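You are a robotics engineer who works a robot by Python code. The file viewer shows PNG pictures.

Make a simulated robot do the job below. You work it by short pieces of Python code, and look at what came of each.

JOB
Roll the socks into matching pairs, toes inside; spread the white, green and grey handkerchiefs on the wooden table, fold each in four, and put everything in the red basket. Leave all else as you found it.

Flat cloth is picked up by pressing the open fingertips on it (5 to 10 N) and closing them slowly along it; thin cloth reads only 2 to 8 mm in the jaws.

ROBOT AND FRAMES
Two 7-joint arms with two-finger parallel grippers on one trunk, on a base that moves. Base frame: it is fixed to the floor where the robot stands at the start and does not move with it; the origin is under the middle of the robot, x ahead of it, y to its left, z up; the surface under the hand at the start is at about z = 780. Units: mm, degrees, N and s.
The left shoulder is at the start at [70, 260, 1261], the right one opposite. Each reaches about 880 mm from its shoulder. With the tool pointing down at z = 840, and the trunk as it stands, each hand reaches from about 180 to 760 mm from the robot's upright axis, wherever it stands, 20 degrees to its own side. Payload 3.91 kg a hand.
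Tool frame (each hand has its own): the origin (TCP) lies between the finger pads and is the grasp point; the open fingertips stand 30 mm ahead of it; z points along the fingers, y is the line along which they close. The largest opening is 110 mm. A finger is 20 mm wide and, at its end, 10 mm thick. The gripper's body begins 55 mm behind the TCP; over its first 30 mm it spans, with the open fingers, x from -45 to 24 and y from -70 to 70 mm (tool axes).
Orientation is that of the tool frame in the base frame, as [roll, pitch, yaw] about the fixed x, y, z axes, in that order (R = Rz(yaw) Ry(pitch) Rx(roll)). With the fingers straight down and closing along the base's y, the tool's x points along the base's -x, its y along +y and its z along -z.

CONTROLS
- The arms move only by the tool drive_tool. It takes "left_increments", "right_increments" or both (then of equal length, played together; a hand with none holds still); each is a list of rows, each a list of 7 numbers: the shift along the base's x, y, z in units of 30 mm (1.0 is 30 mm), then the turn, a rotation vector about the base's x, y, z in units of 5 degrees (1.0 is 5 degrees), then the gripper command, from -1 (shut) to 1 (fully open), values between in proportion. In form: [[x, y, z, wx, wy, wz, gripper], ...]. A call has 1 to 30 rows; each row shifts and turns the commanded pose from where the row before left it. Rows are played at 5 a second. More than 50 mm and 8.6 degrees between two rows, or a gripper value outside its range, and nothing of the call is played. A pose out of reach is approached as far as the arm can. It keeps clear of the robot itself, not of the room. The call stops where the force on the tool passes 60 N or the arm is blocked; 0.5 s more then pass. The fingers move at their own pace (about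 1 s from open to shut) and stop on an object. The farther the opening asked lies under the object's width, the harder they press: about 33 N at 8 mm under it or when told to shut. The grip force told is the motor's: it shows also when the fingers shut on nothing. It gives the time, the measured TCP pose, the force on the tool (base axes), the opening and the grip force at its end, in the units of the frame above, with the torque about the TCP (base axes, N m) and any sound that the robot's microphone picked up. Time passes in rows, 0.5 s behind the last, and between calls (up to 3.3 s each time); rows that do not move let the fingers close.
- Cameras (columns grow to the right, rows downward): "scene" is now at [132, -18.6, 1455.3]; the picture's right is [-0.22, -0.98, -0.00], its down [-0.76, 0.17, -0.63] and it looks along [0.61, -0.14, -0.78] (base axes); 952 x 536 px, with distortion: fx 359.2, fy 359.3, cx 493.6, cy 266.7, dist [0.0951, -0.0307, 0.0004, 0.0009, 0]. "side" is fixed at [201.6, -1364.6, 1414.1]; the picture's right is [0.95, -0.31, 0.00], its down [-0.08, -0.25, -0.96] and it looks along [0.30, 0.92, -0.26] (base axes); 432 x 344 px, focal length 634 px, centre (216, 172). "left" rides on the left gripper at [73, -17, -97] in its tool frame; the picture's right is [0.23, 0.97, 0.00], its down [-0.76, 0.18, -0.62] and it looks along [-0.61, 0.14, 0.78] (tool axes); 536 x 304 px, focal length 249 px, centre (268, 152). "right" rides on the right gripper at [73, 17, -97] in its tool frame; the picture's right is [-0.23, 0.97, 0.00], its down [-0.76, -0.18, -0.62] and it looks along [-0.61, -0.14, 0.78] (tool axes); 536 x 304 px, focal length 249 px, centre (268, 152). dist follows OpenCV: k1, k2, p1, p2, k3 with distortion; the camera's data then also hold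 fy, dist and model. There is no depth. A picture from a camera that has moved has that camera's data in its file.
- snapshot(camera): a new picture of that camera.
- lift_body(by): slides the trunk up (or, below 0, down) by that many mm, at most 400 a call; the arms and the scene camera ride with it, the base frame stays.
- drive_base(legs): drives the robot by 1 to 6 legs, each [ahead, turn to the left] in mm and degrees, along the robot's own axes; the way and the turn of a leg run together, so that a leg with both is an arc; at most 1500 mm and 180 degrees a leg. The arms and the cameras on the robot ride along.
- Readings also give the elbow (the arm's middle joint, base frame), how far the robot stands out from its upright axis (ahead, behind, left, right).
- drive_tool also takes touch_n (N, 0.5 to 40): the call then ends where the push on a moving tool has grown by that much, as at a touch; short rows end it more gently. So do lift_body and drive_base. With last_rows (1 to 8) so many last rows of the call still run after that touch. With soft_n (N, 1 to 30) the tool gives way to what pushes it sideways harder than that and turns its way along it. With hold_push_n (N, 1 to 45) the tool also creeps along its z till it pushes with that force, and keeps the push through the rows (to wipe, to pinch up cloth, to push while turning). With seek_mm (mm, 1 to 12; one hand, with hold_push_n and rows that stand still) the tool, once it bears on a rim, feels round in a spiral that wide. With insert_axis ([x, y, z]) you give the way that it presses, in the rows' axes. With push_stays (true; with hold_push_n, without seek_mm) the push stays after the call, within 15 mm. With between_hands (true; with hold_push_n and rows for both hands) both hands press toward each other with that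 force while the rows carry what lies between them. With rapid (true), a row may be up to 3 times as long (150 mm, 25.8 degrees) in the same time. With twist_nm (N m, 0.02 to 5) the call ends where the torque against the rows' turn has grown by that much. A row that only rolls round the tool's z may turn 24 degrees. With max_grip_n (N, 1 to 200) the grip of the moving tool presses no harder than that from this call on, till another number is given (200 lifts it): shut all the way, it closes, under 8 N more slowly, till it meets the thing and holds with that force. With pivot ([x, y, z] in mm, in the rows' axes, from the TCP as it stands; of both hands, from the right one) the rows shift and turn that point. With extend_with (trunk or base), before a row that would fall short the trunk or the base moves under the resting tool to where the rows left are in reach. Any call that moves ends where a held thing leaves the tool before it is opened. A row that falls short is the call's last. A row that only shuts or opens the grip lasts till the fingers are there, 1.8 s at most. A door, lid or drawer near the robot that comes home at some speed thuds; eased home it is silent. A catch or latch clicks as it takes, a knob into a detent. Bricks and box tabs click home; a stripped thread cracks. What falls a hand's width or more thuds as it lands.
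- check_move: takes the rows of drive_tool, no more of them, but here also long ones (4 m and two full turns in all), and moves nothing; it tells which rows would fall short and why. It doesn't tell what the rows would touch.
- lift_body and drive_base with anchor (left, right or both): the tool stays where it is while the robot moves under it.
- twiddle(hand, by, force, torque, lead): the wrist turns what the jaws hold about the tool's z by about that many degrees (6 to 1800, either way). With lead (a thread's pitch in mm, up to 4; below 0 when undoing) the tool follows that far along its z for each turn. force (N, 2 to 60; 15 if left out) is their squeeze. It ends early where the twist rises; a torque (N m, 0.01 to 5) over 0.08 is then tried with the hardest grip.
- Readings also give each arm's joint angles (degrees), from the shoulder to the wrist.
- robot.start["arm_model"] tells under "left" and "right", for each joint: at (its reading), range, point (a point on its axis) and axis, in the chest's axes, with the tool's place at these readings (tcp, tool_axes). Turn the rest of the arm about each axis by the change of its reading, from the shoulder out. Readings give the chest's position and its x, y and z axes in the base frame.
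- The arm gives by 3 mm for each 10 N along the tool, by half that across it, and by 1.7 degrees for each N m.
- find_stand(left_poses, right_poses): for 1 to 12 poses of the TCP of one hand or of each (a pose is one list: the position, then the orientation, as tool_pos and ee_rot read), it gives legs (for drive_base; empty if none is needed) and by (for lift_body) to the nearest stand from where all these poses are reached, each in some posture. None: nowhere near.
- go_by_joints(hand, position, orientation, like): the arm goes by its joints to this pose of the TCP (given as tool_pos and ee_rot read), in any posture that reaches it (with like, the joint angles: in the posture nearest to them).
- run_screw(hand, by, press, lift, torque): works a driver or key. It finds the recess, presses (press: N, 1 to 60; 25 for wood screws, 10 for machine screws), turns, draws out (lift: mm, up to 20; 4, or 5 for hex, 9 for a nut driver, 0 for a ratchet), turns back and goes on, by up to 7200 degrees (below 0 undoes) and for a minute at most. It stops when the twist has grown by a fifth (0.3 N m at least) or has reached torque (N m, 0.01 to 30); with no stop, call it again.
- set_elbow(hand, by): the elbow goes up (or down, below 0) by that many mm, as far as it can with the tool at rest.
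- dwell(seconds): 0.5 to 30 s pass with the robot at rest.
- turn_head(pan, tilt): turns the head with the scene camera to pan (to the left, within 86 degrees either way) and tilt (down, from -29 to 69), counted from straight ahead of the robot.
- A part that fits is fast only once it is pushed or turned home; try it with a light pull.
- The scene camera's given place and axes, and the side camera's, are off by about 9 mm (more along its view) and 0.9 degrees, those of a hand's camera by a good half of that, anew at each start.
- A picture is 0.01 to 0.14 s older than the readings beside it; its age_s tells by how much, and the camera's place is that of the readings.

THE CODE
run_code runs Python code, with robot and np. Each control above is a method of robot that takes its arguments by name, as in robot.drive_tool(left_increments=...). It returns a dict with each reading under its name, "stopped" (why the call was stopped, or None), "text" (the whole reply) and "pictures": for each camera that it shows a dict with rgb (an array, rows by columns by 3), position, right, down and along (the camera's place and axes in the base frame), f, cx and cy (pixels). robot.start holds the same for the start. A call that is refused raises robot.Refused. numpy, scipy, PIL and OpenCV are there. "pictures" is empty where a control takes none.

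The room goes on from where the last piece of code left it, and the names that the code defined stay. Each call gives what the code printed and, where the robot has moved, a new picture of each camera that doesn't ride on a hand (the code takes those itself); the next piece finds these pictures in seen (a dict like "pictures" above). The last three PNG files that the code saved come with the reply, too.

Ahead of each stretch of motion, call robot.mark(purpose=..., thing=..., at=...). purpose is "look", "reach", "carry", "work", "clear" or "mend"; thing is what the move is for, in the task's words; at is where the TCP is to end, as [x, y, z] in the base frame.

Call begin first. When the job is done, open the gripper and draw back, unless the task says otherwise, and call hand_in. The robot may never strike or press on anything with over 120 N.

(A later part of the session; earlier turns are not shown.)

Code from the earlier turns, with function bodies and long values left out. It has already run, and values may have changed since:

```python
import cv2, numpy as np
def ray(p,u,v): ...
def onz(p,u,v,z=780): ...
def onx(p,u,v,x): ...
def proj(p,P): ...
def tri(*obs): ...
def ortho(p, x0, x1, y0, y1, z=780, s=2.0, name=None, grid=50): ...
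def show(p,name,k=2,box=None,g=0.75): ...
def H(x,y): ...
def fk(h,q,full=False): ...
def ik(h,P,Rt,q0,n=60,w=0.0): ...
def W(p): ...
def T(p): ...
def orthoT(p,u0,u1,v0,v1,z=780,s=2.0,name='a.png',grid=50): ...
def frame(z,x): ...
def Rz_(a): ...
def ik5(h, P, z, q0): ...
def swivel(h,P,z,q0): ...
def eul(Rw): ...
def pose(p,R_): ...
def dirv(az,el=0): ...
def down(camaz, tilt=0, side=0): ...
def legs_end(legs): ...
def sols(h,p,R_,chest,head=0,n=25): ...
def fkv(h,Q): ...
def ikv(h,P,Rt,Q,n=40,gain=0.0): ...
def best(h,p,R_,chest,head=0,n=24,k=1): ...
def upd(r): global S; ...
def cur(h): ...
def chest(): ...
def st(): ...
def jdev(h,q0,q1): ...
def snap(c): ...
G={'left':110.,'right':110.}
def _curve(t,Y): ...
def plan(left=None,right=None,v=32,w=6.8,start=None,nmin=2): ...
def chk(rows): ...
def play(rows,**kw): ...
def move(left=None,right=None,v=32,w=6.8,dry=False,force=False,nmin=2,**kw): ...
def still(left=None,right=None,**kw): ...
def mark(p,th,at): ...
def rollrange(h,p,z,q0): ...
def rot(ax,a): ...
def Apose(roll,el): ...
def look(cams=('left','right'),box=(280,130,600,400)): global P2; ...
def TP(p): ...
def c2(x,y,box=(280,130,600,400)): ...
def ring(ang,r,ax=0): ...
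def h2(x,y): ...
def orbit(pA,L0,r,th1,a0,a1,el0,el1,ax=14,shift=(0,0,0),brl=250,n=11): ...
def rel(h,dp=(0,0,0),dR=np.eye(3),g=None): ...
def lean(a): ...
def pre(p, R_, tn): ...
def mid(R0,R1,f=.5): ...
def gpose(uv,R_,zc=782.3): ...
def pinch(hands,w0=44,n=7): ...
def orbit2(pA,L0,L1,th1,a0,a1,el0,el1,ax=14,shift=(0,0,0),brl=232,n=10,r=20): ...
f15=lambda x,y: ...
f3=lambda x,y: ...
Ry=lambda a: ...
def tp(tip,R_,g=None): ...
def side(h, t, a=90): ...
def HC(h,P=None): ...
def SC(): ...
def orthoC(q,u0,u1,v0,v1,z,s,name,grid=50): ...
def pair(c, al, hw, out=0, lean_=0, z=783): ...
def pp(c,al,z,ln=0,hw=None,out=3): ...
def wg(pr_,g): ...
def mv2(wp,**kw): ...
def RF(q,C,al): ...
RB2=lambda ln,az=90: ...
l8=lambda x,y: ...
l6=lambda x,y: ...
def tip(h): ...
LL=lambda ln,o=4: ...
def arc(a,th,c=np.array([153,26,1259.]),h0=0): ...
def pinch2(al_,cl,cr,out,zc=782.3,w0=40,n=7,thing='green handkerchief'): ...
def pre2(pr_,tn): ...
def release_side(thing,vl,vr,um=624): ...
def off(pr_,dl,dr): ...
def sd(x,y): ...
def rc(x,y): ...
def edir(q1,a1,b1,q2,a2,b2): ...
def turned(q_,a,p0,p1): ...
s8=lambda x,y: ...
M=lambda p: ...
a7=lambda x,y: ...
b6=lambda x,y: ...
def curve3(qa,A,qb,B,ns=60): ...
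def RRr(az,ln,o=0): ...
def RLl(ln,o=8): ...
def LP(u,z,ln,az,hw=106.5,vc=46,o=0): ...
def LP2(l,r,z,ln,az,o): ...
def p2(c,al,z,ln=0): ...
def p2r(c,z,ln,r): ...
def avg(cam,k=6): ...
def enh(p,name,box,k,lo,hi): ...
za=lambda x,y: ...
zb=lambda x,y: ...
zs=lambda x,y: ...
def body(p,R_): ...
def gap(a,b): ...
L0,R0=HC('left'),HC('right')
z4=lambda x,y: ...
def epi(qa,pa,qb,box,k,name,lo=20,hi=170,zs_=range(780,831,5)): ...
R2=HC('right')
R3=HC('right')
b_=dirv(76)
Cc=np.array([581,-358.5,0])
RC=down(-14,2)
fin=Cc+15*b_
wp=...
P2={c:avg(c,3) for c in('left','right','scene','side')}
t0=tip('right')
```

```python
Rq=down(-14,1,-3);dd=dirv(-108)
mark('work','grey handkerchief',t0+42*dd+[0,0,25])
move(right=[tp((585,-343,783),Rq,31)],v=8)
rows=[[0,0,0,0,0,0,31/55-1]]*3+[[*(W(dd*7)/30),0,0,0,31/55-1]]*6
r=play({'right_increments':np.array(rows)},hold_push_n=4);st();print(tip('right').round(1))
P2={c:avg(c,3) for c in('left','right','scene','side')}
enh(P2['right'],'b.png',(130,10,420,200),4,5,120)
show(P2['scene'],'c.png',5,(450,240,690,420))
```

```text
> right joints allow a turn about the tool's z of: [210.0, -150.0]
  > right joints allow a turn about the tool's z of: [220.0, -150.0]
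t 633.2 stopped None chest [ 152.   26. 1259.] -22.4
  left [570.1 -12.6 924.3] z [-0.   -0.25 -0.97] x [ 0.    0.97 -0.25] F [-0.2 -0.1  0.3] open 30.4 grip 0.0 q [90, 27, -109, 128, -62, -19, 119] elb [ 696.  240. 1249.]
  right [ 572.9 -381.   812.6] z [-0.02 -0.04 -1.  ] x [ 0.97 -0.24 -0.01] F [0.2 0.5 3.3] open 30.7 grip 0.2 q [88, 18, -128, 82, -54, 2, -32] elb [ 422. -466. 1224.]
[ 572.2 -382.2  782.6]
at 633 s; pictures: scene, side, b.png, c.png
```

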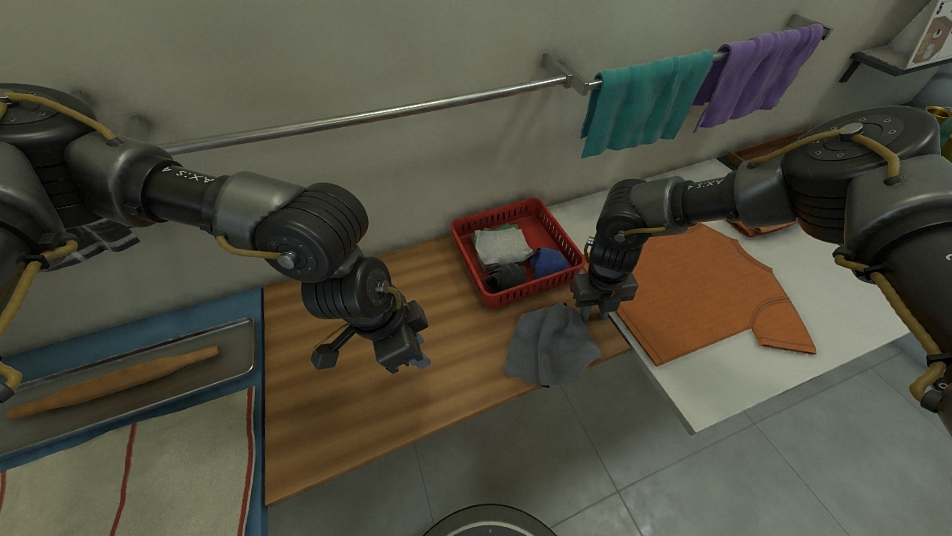

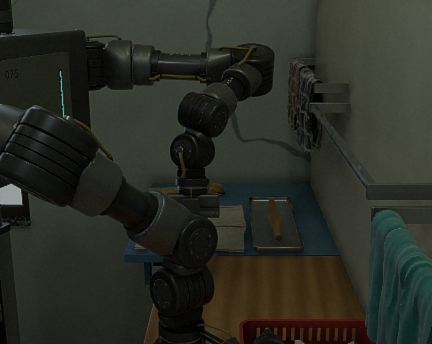

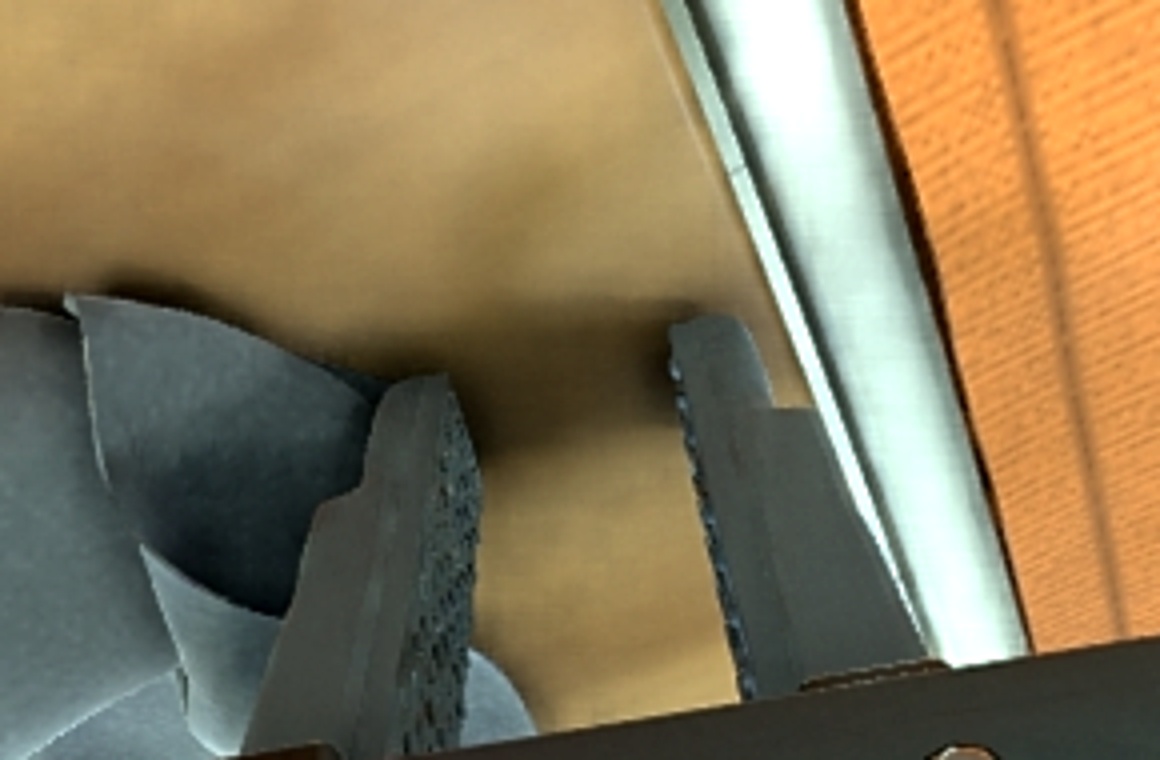

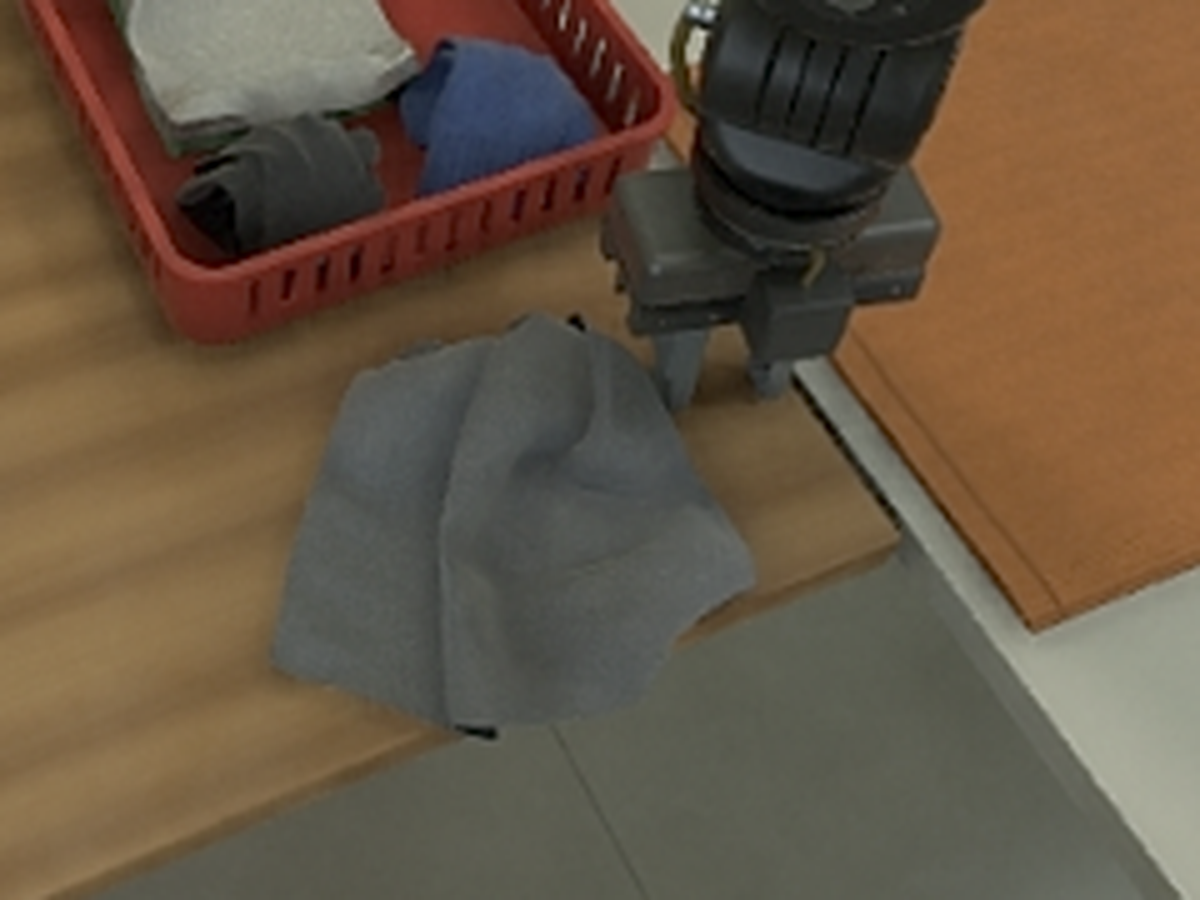

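```python
RA=down(72,4);ga=gpose((543,-186),RA,783.5)
mark('reach','grey handkerchief',ga)
move(left=[tp((552,-140,850),down(78,8),36),(ga+[0,2,24],RA,36),(ga+[0,0,0.5],RA,36)],v=26)
mark('work','grey handkerchief',ga)
pinch(['left'],w0=36,n=7);st()
P2={c:avg(c,2) for c in('left','right','scene','side')}
enh(P2['left'],'a.png',(130,10,420,200),4,10,170)
enh(P2['right'],'b.png',(130,10,420,200),4,5,120)
show(P2['scene'],'c.png',5,(450,240,690,420))
```

```text
> left joints allow a turn about the tool's z of: [280.0, -90.0]
  > left joints allow a turn about the tool's z of: [280.0, -90.0]
t 643.3 stopped None chest [ 152.   26. 1257.] -22.5
  left [ 543.7 -184.6  812.7] z [-0.02 -0.06 -1.  ] x [ 0.31  0.95 -0.07] F [0.3 1.  9.1] open 6.5 grip 7.9 q [81, -8, -116, 83, -60, -6, 95] elb [ 622.   27. 1184.]
  right [ 572.8 -380.8  812.7] z [-0.03 -0.04 -1.  ] x [ 0.97 -0.24 -0.01] F [ 0.5 -0.   2.2] open 30.4 grip 0.0 q [88, 18, -128, 82, -54, 2, -32] elb [ 422. -466. 1223.]
at 643 s; pictures: scene, side, a.png, b.png, c.png
```

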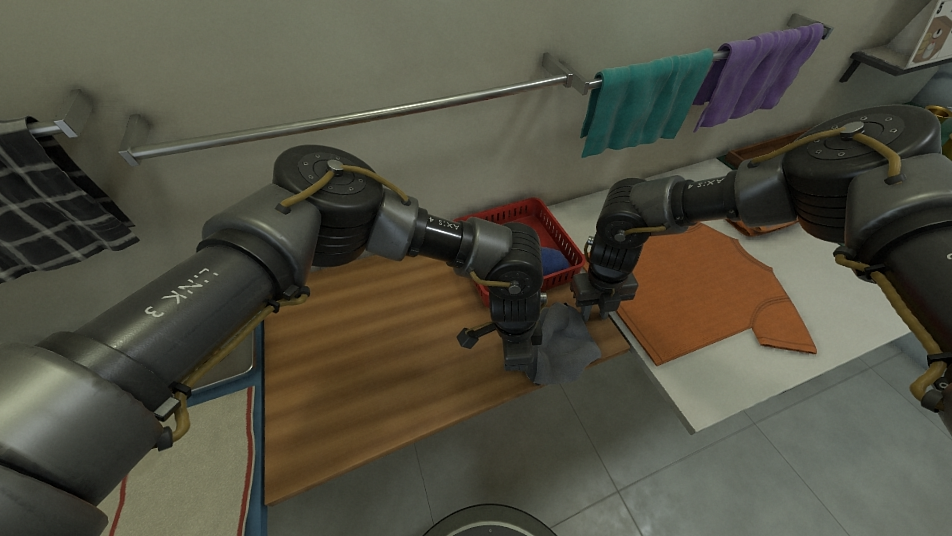

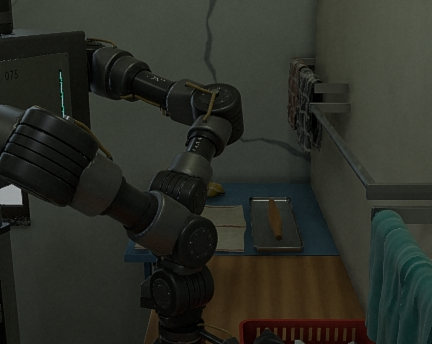

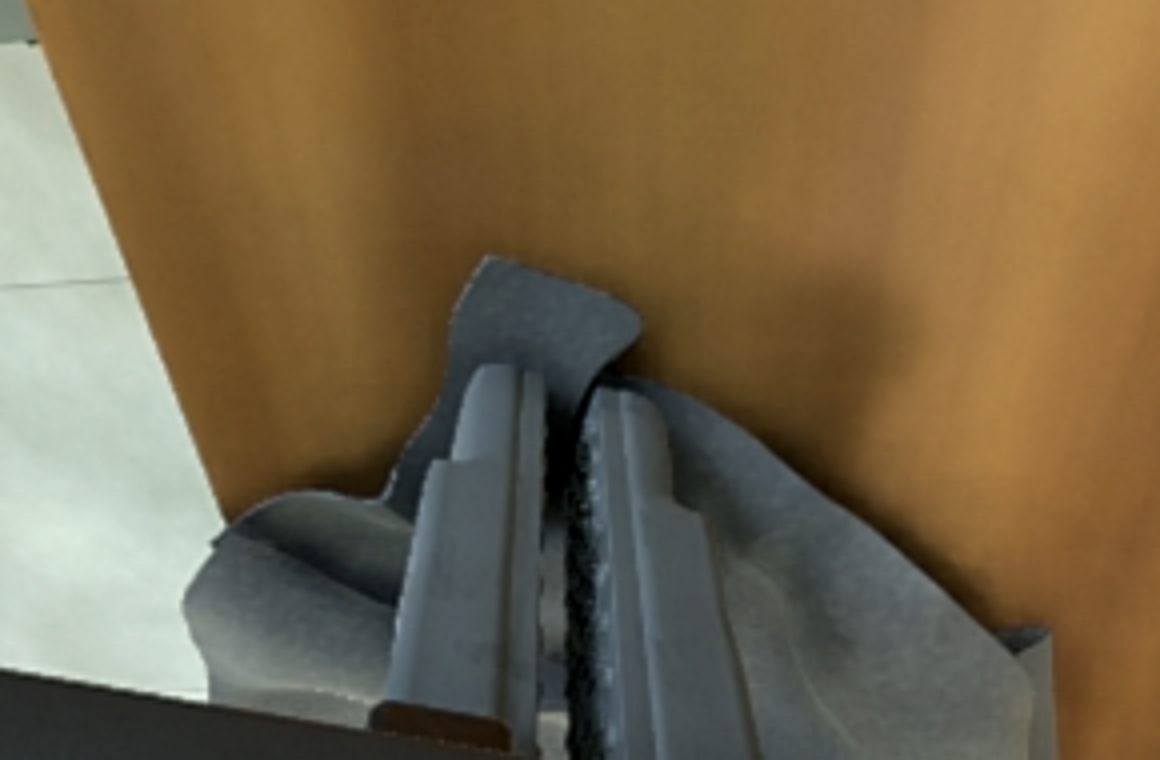

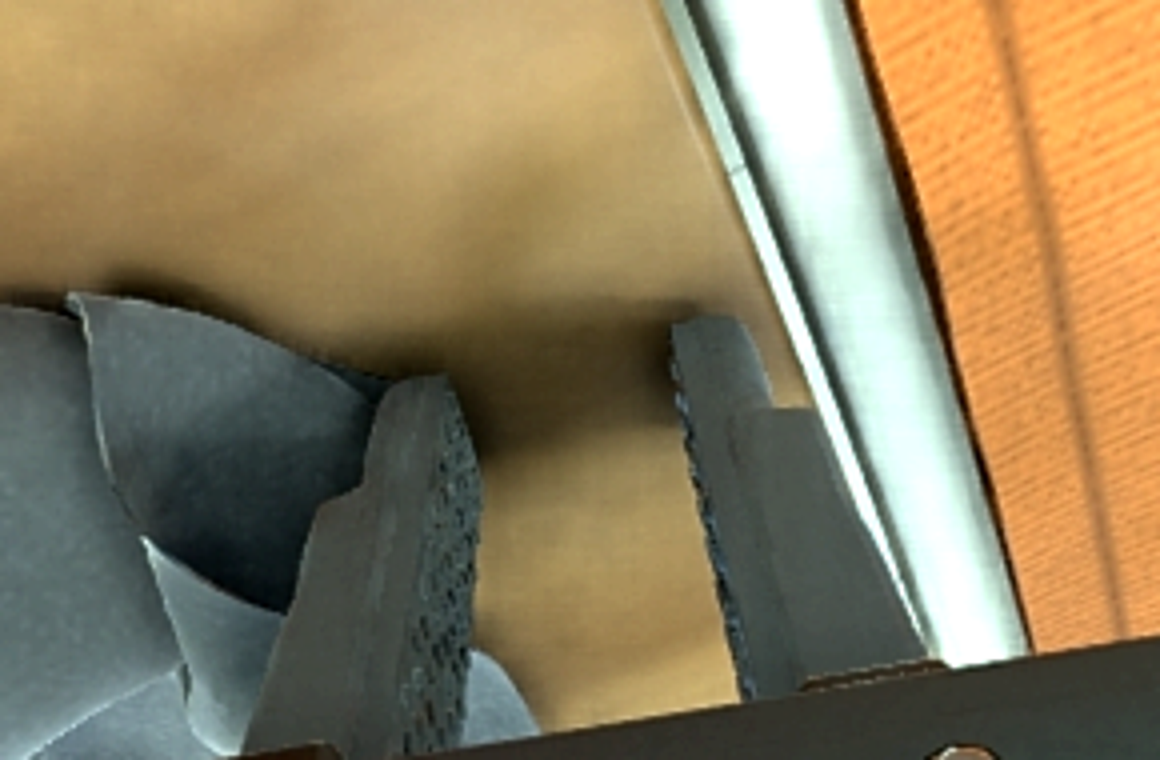

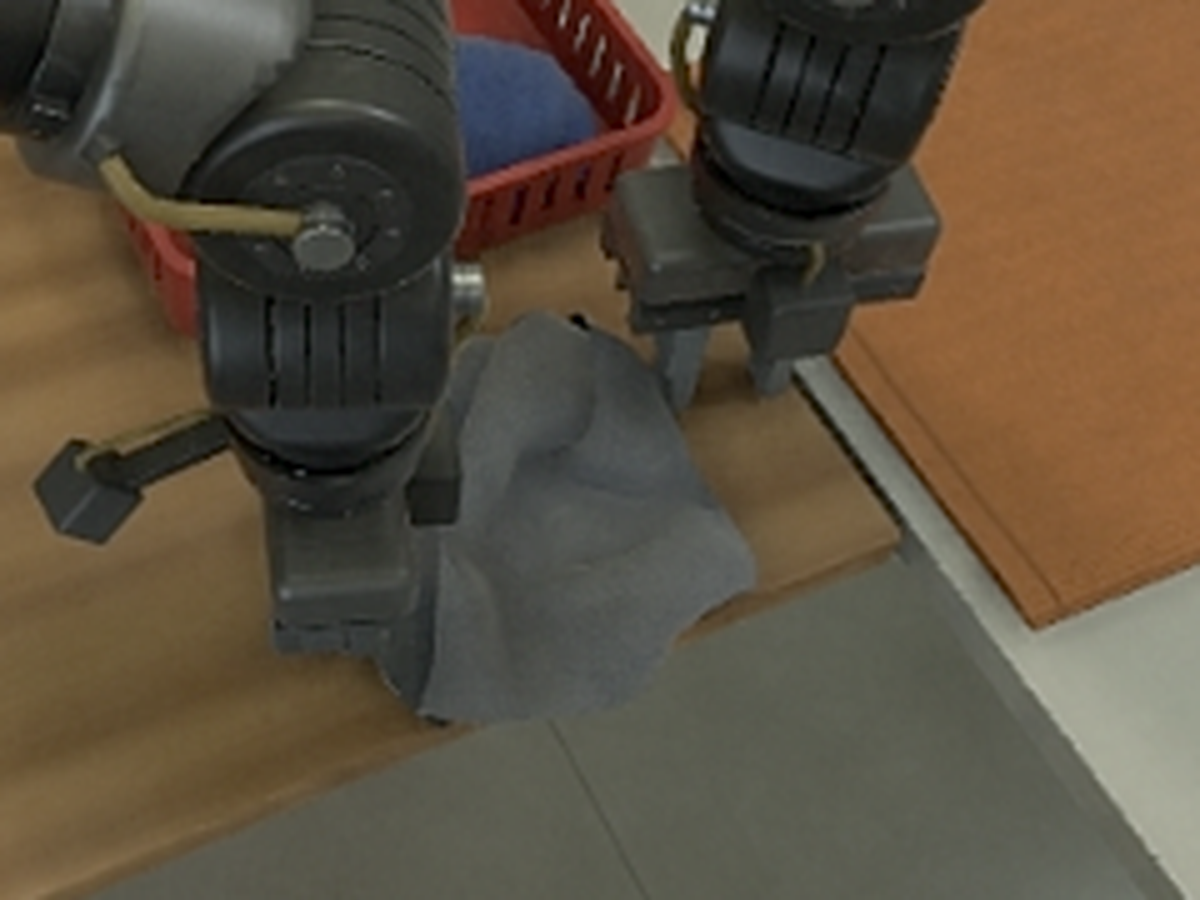

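```python
print(G);r=still(left=[0,0,0]);st();print(r['text'][:900])
```

```text
{'left': np.float64(0.0), 'right': np.float64(30.999999999999996)}
  > left joints allow a turn about the tool's z of: [280.0, -90.0]
t 643.9 stopped None chest [ 152.   26. 1257.] -22.5
  left [ 543.7 -184.6  812.8] z [-0.02 -0.06 -1.  ] x [ 0.31  0.95 -0.07] F [0.6 0.9 8.3] open 6.5 grip 7.3 q [81, -8, -116, 83, -60, -6, 95] elb [ 622.   27. 1184.]
  right [ 572.7 -380.7  812.6] z [-0.02 -0.04 -1.  ] x [ 0.97 -0.24 -0.01] F [ 0.4 -0.1  2.9] open 30.4 grip 0.1 q [88, 18, -128, 82, -54, 2, -32] elb [ 422. -466. 1223.]
time: 643.9
left_tool_pos: [449.0, -357.8, 812.8]
left_ee_rot: [179.9, 3.8, 52.0]
left_ft_force: [0.9, 0.6, 8.3]
left_mean force: [0.85, 0.6, 8.27]
left_wrist_torque: [0.04, -0.03, 0.0]
left_opening: 6.5
left_grasp_force: 7.3
left_joint angles: [80.7, -7.8, -116.4, 82.6, -60.2, -6.4, 95.1]
left_elbow: [595.0, -185.0, 1184.0]
right_tool_pos: [409.9, -552.2, 812.6]
right_ee_rot: [177.2, 0.7, -33.8]
right_ft_force: [0.4, -0.2, 2.9]
right_mean force: [0.63, -0.45, 3.04]
right_wrist_torque: [0.07, -0.08, -0.03]
right_opening: 30.4
right_grasp_force: 0.1
right_joint angles: [87.7, 17.7, -128.1, 82.4, -54.0, 1.7, -32.2]
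right_elbow: [239.0, -581.0, 1223.0]
left joints allow a turn about the tool's z of: [280.0, -90.0]
trunk travel left (down, up): [-769.0, 171.0]
robot x, y, heading: [149.7, -26.6, -41.9]
stands out: [650.0, 280.0, 320.0, 430.0]
chest position: [151.9, -26.7, 1257.5]
chest axes
at 644 s; pictures: scene, side
```

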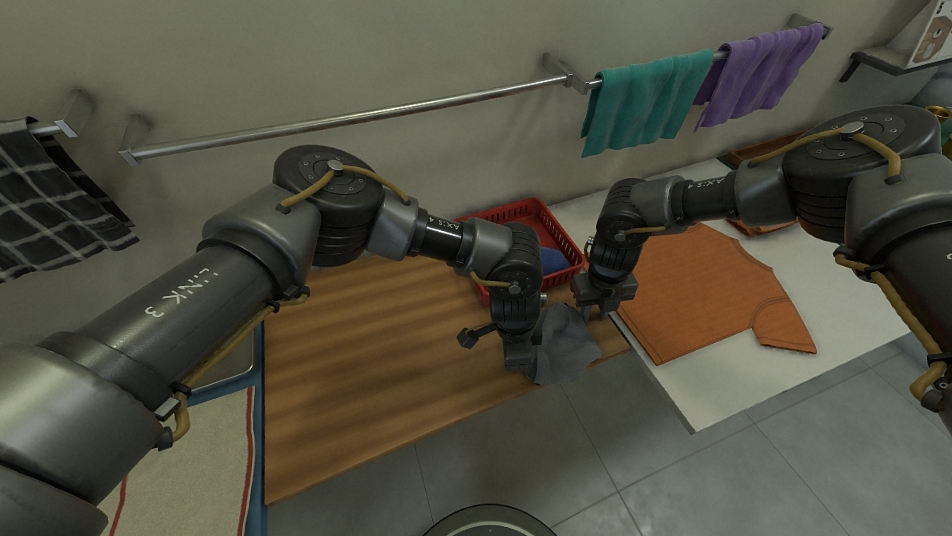

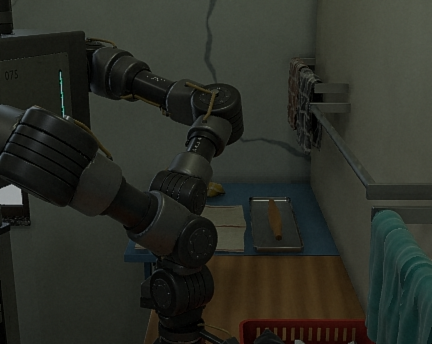

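```python
mark('work','grey handkerchief',(556,-145,925))
move(left=[tp((545,-183,815),down(73,6),0),tp((556,-150,895),down(78,16),0)],v=20);st()
P2={c:avg(c,2) for c in('left','right','scene','side')}
show(P2['left'],'a.png',2.2)
enh(P2['right'],'b.png',(0,0,420,220),2.8,5,140)
show(P2['scene'],'c.png',5,(450,240,690,420))
```

```text
> left joints allow a turn about the tool's z of: [290.0, -70.0]
t 646.3 stopped None chest [ 152.   26. 1257.] -22.5
  left [ 557.9 -141.8  920.7] z [-0.06 -0.27 -0.96] x [ 0.19  0.94 -0.28] F [-0.2  0.   0.4] open 1.6 grip 33.0 q [89, 10, -106, 109, -59, -11, 106] elb [ 680.  129. 1243.]
  right [ 572.9 -380.9  812.6] z [-0.03 -0.04 -1.  ] x [ 0.97 -0.24 -0.01] F [0.3 0.1 3.8] open 30.4 grip 0.5 q [88, 18, -128, 82, -54, 2, -32] elb [ 422. -466. 1223.]
at 646 s; pictures: scene, side, a.png, b.png, c.png
```

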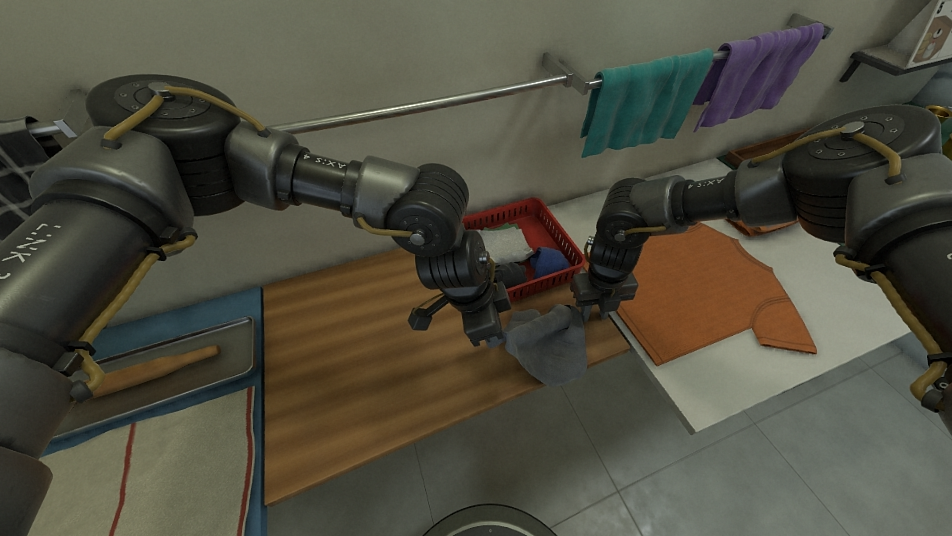

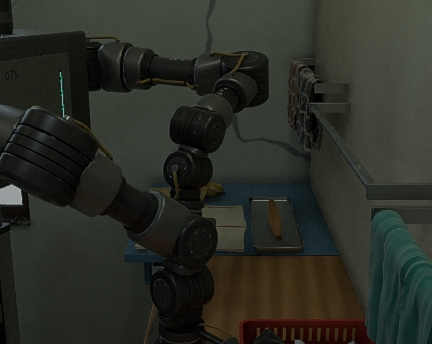

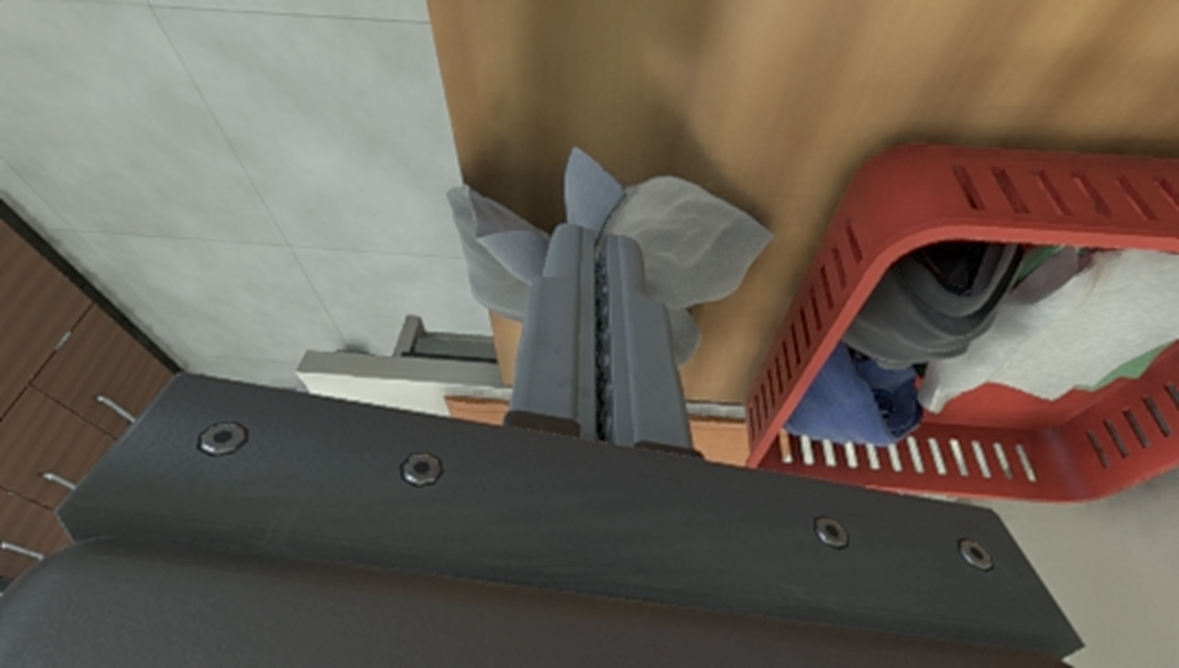

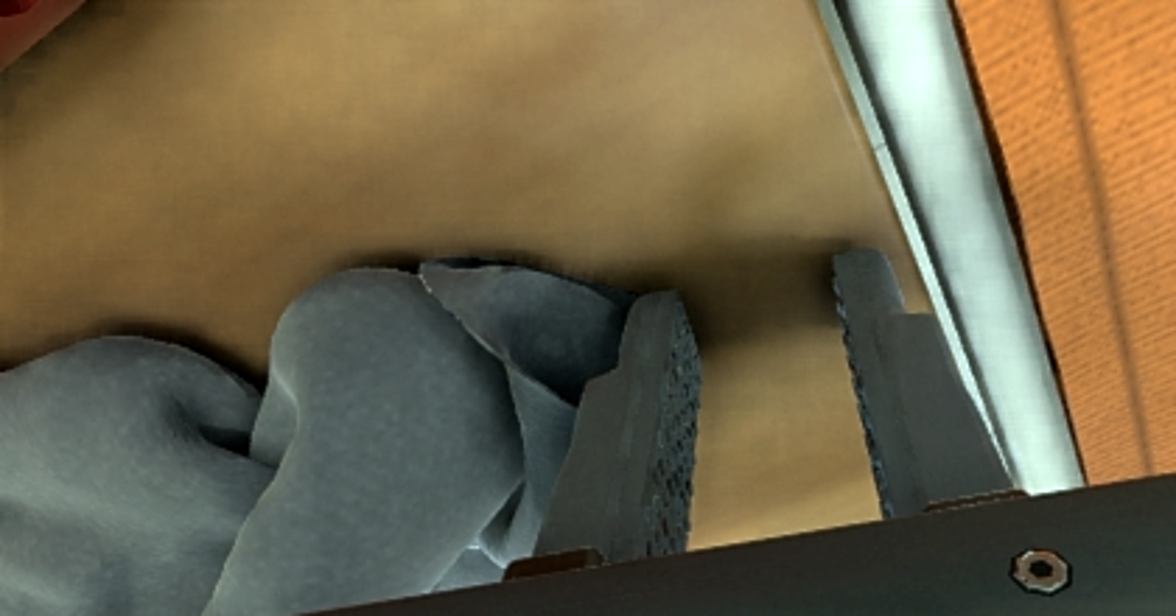

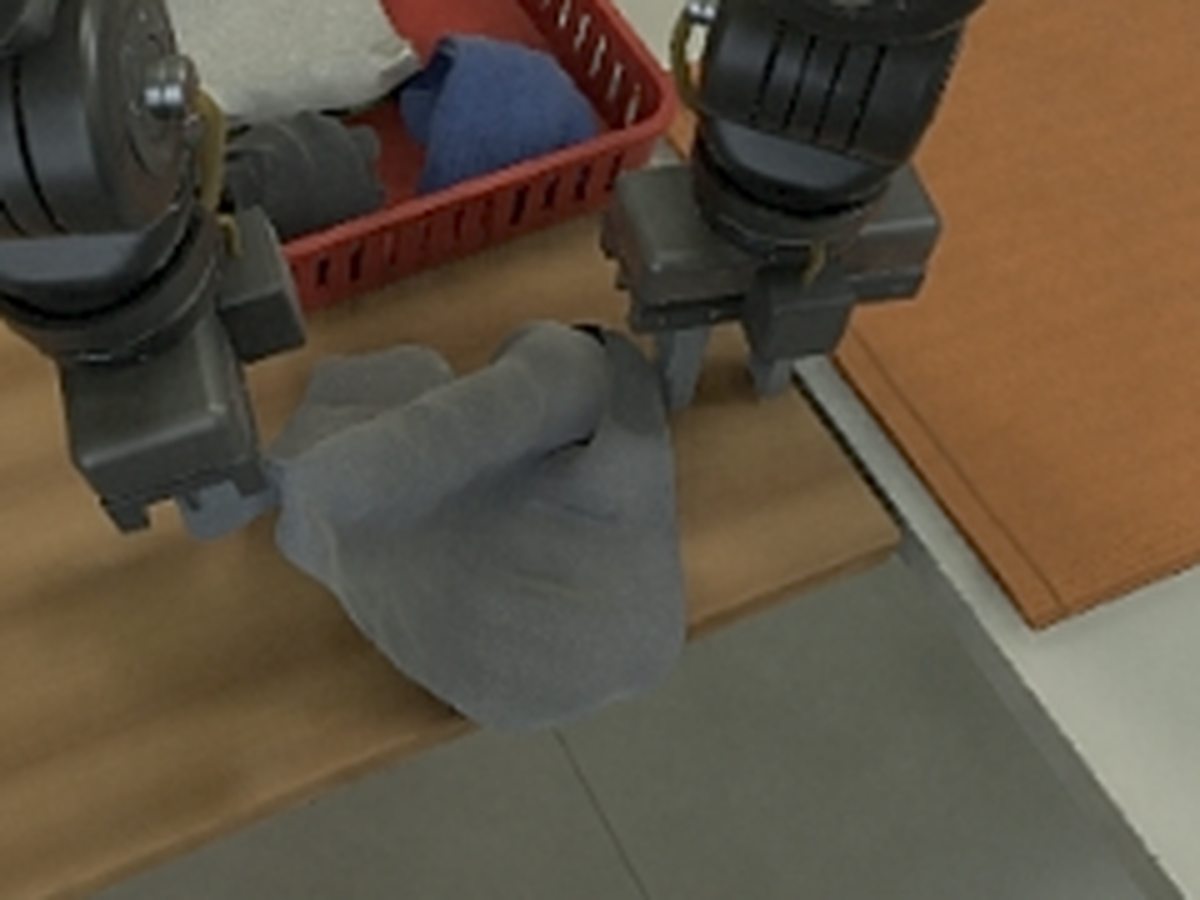

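```python
P2={c:avg(c,8) for c in('left','right','scene','side')}
enh(P2['left'],'a.png',(190,55,365,175),6.8,30,160)
enh(P2['scene'],'b.png',(490,290,610,395),10,35,125)
show(P2['right'],'c.png',2.2)
L2=HC('left');print([onz(L2,*h2(*p),782).round() for p in[(772,237),(670,175),(690,308),(455,188),(478,300)]])
```

```text
[array([ 644., -241.,  782.]), array([ 586., -205.,  782.]), array([ 612., -303.,  782.]), array([ 482., -220.,  782.]), array([ 481., -308.,  782.])]
at 646 s; pictures: a.png, b.png, c.png
```

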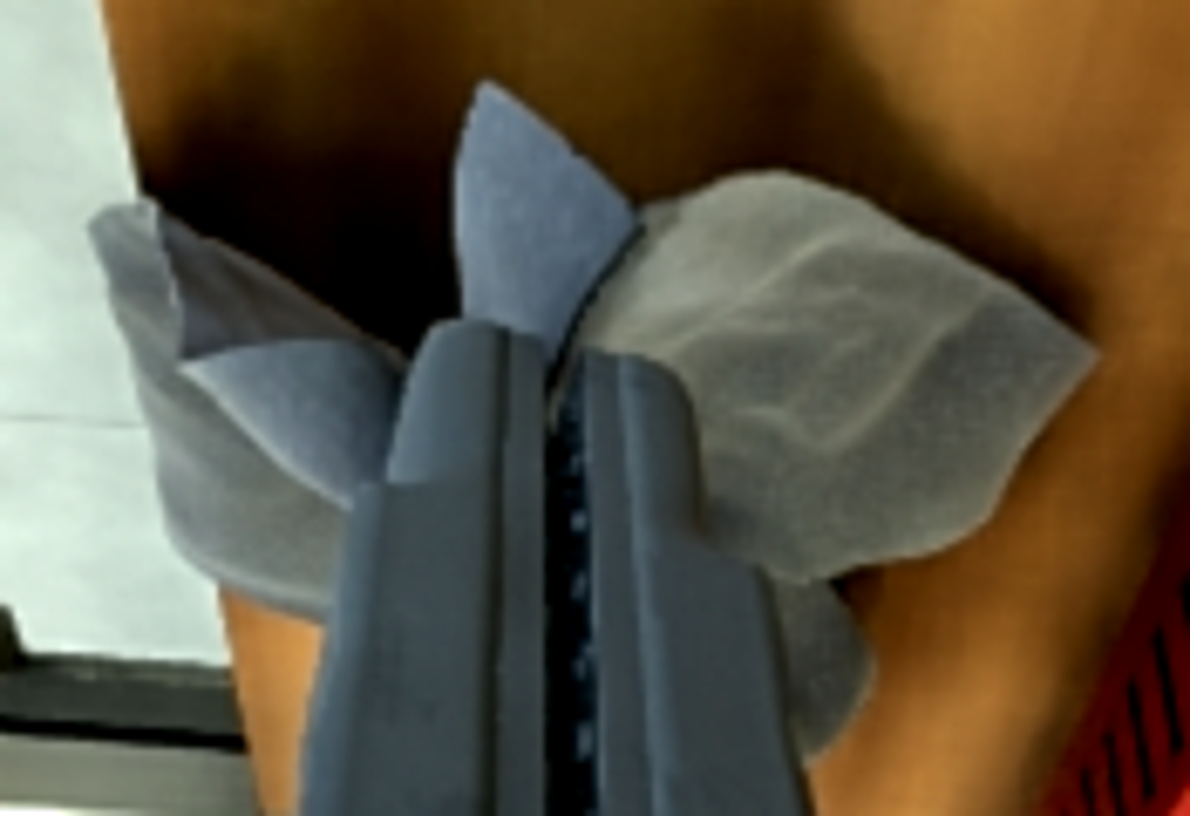

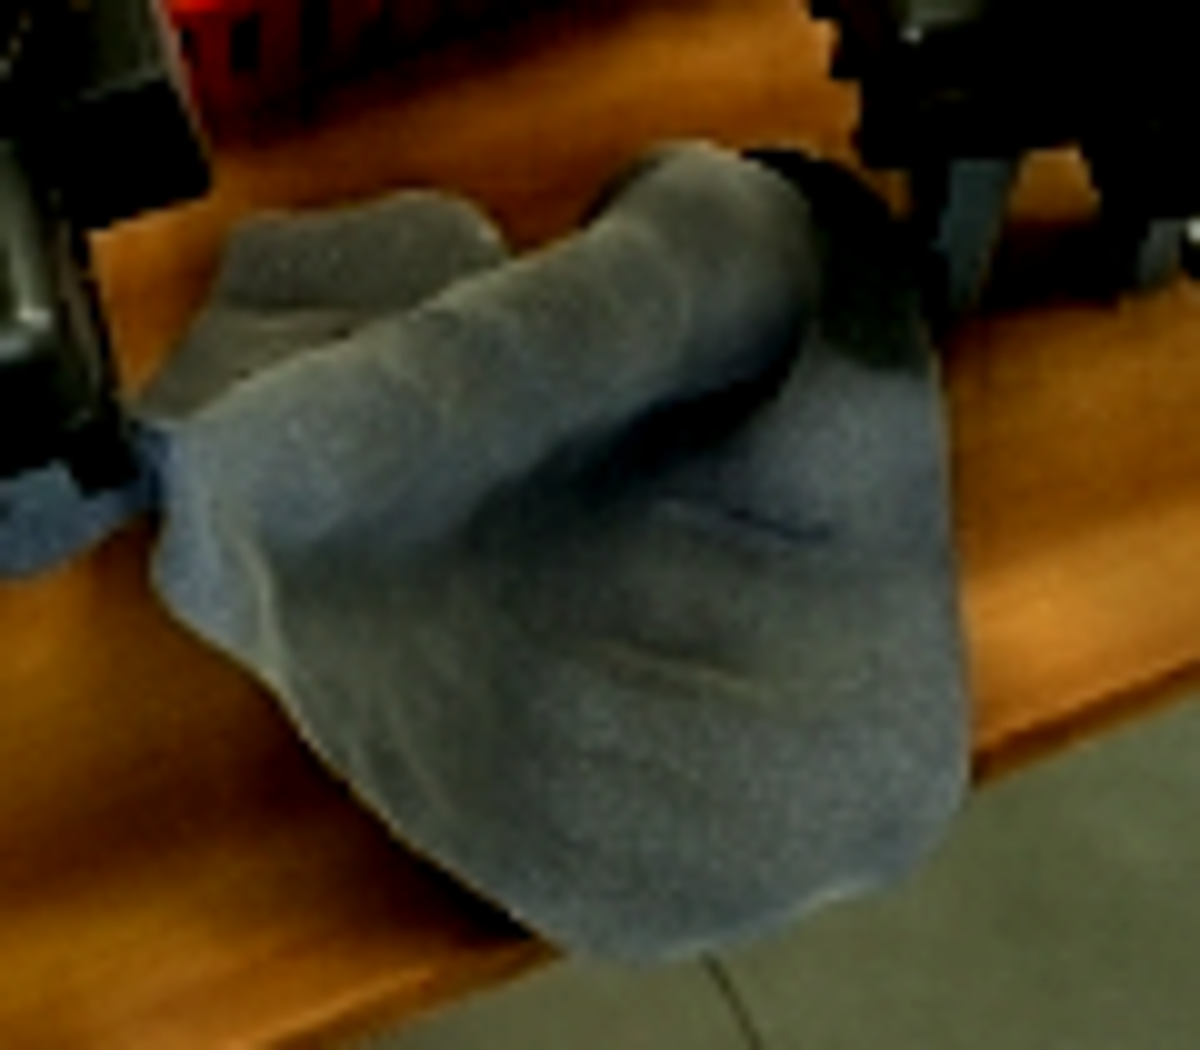

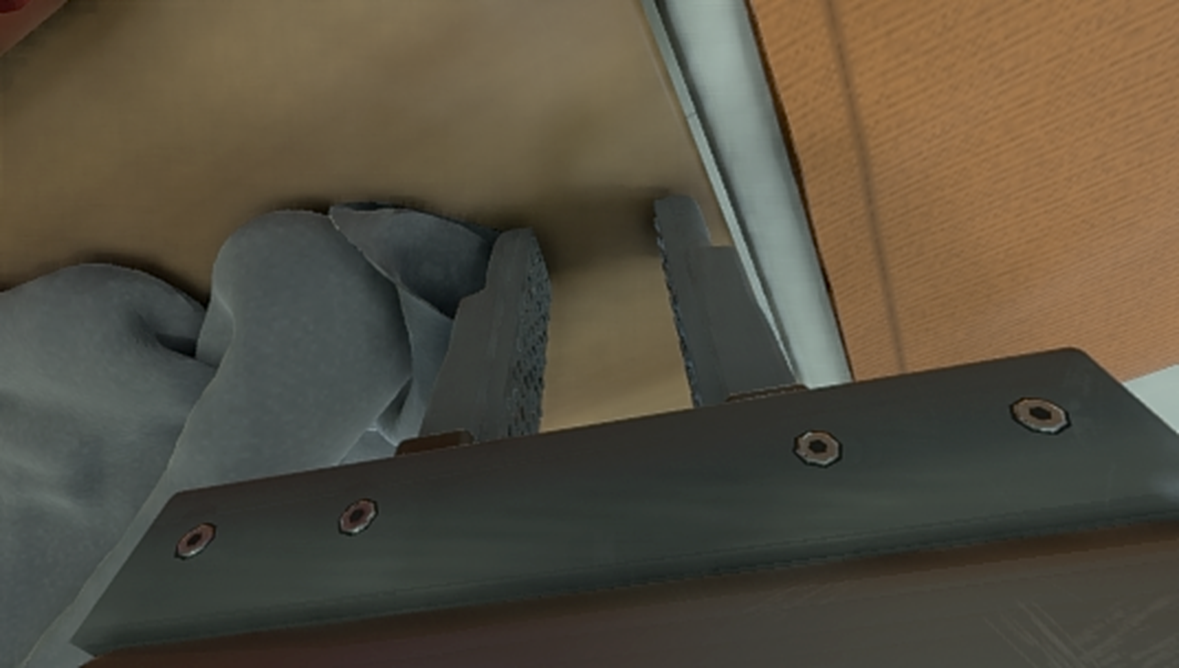

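```python
chs=chest()[0];TN=22.5
Lh=tp((630,50,1150),down(-90,-50),0);Rs=tp((580,-130,905),down(-105,72),36)
ch0=np.array([153,26,1259.])
print('L hang',best('left',Lh[0],Lh[1],ch0,0),'R standby',best('right',Rs[0],Rs[1],ch0,0))
for t_,ln in[((798,125,1046),38),((735,125,985),30),((540,125,799),12)]:
    a=tp(t_,Ry(-ln)@down(-90,-40));print(t_,best('left',a[0],a[1],ch0,0),'cam',(a[0]+a[1]@np.array([73,-17,-97])).round())
Lp=(*pre(Lh[0],Lh[1],TN),0);Rp=(*pre(Rs[0],Rs[1],TN),36)
print((Lp[0]+30*Lp[1][:,2]).round(),(Rp[0]+30*Rp[1][:,2]).round())
wl=[tp((562,-148,925),down(66,10),0),tp((580,-146,1020),down(10,-12),0),tp((592,-140,1105),down(-55,-34),0),Lp]
wr=[tp((570,-382,812),down(-18,2),32),tp((545,-372,865),down(-55,18),34),tp((510,-335,898),down(-95,45),36),Rp]
rows,tr=move(left=wl,right=wr,v=30,w=7.5,dry=True)
```

```text
L hang (27, [99, 38, -86, 116, -44, 16, -89]) R standby (30, [11, 50, -30, 113, -42, 12, 39])
(798, 125, 1046) (35, [92, 40, -100, 102, -28, -7, -136]) cam [ 723.  151. 1170.]
(735, 125, 985) (34, [80, 43, -91, 109, -35, -11, -135]) cam [ 678.  151. 1118.]
(540, 125, 799) (26, [36, 45, -70, 118, -43, -24, -145]) cam [527. 151. 944.]
[ 603. -135. 1150.] [ 488. -282.  905.]
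rows 30 every row is in reach
at 646 s; pictures: scene, side
```

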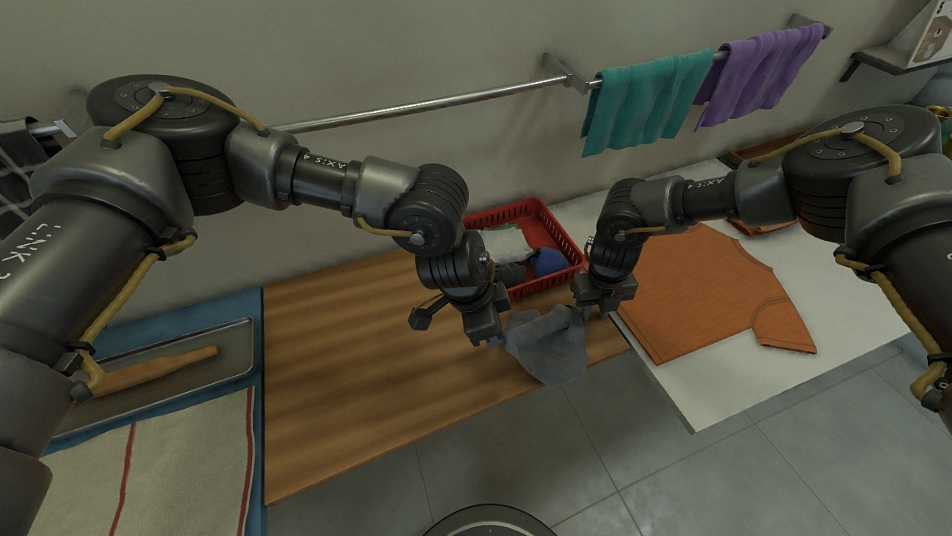

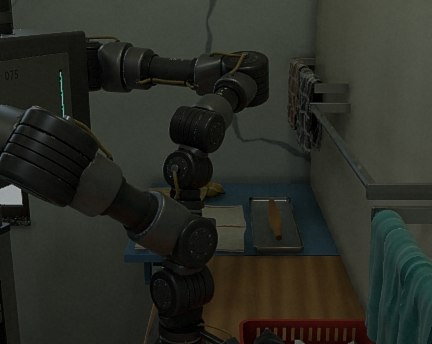

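```python
mark('carry','grey handkerchief',Lh[0])
play(rows)
upd(robot.drive_base(legs=[[0,TN]]));st();look(cams=('right','side'),box=(330,130,650,370));show(P2['left'],'b.png',2.2)
```

```text
> left joints allow a turn about the tool's z of: [90.0, -260.0]
  > right joints allow a turn about the tool's z of: [120.0, -220.0]
t 654.5 stopped None chest [ 153.   24. 1257.] 0.3
  left [ 629.8   73.8 1169.1] z [ 0.   -0.77 -0.64] x [-0.   -0.64  0.77] F [-0.1 -0.4  1. ] open 1.6 grip 33.0 q [110, 38, -102, 117, -31, 18, -87] elb [ 522.  496. 1358.]
  right [ 574.3 -157.9  912.7] z [ 0.24  0.92 -0.31] x [-0.08 -0.3  -0.95] F [-0.4 -1.3 -0.5] open 36.6 grip 0.1 q [45, 63, -86, 114, -6, 15, 48] elb [ 368. -555. 1116.]
at 655 s; pictures: scene, side, a.png, c.png, b.png
```

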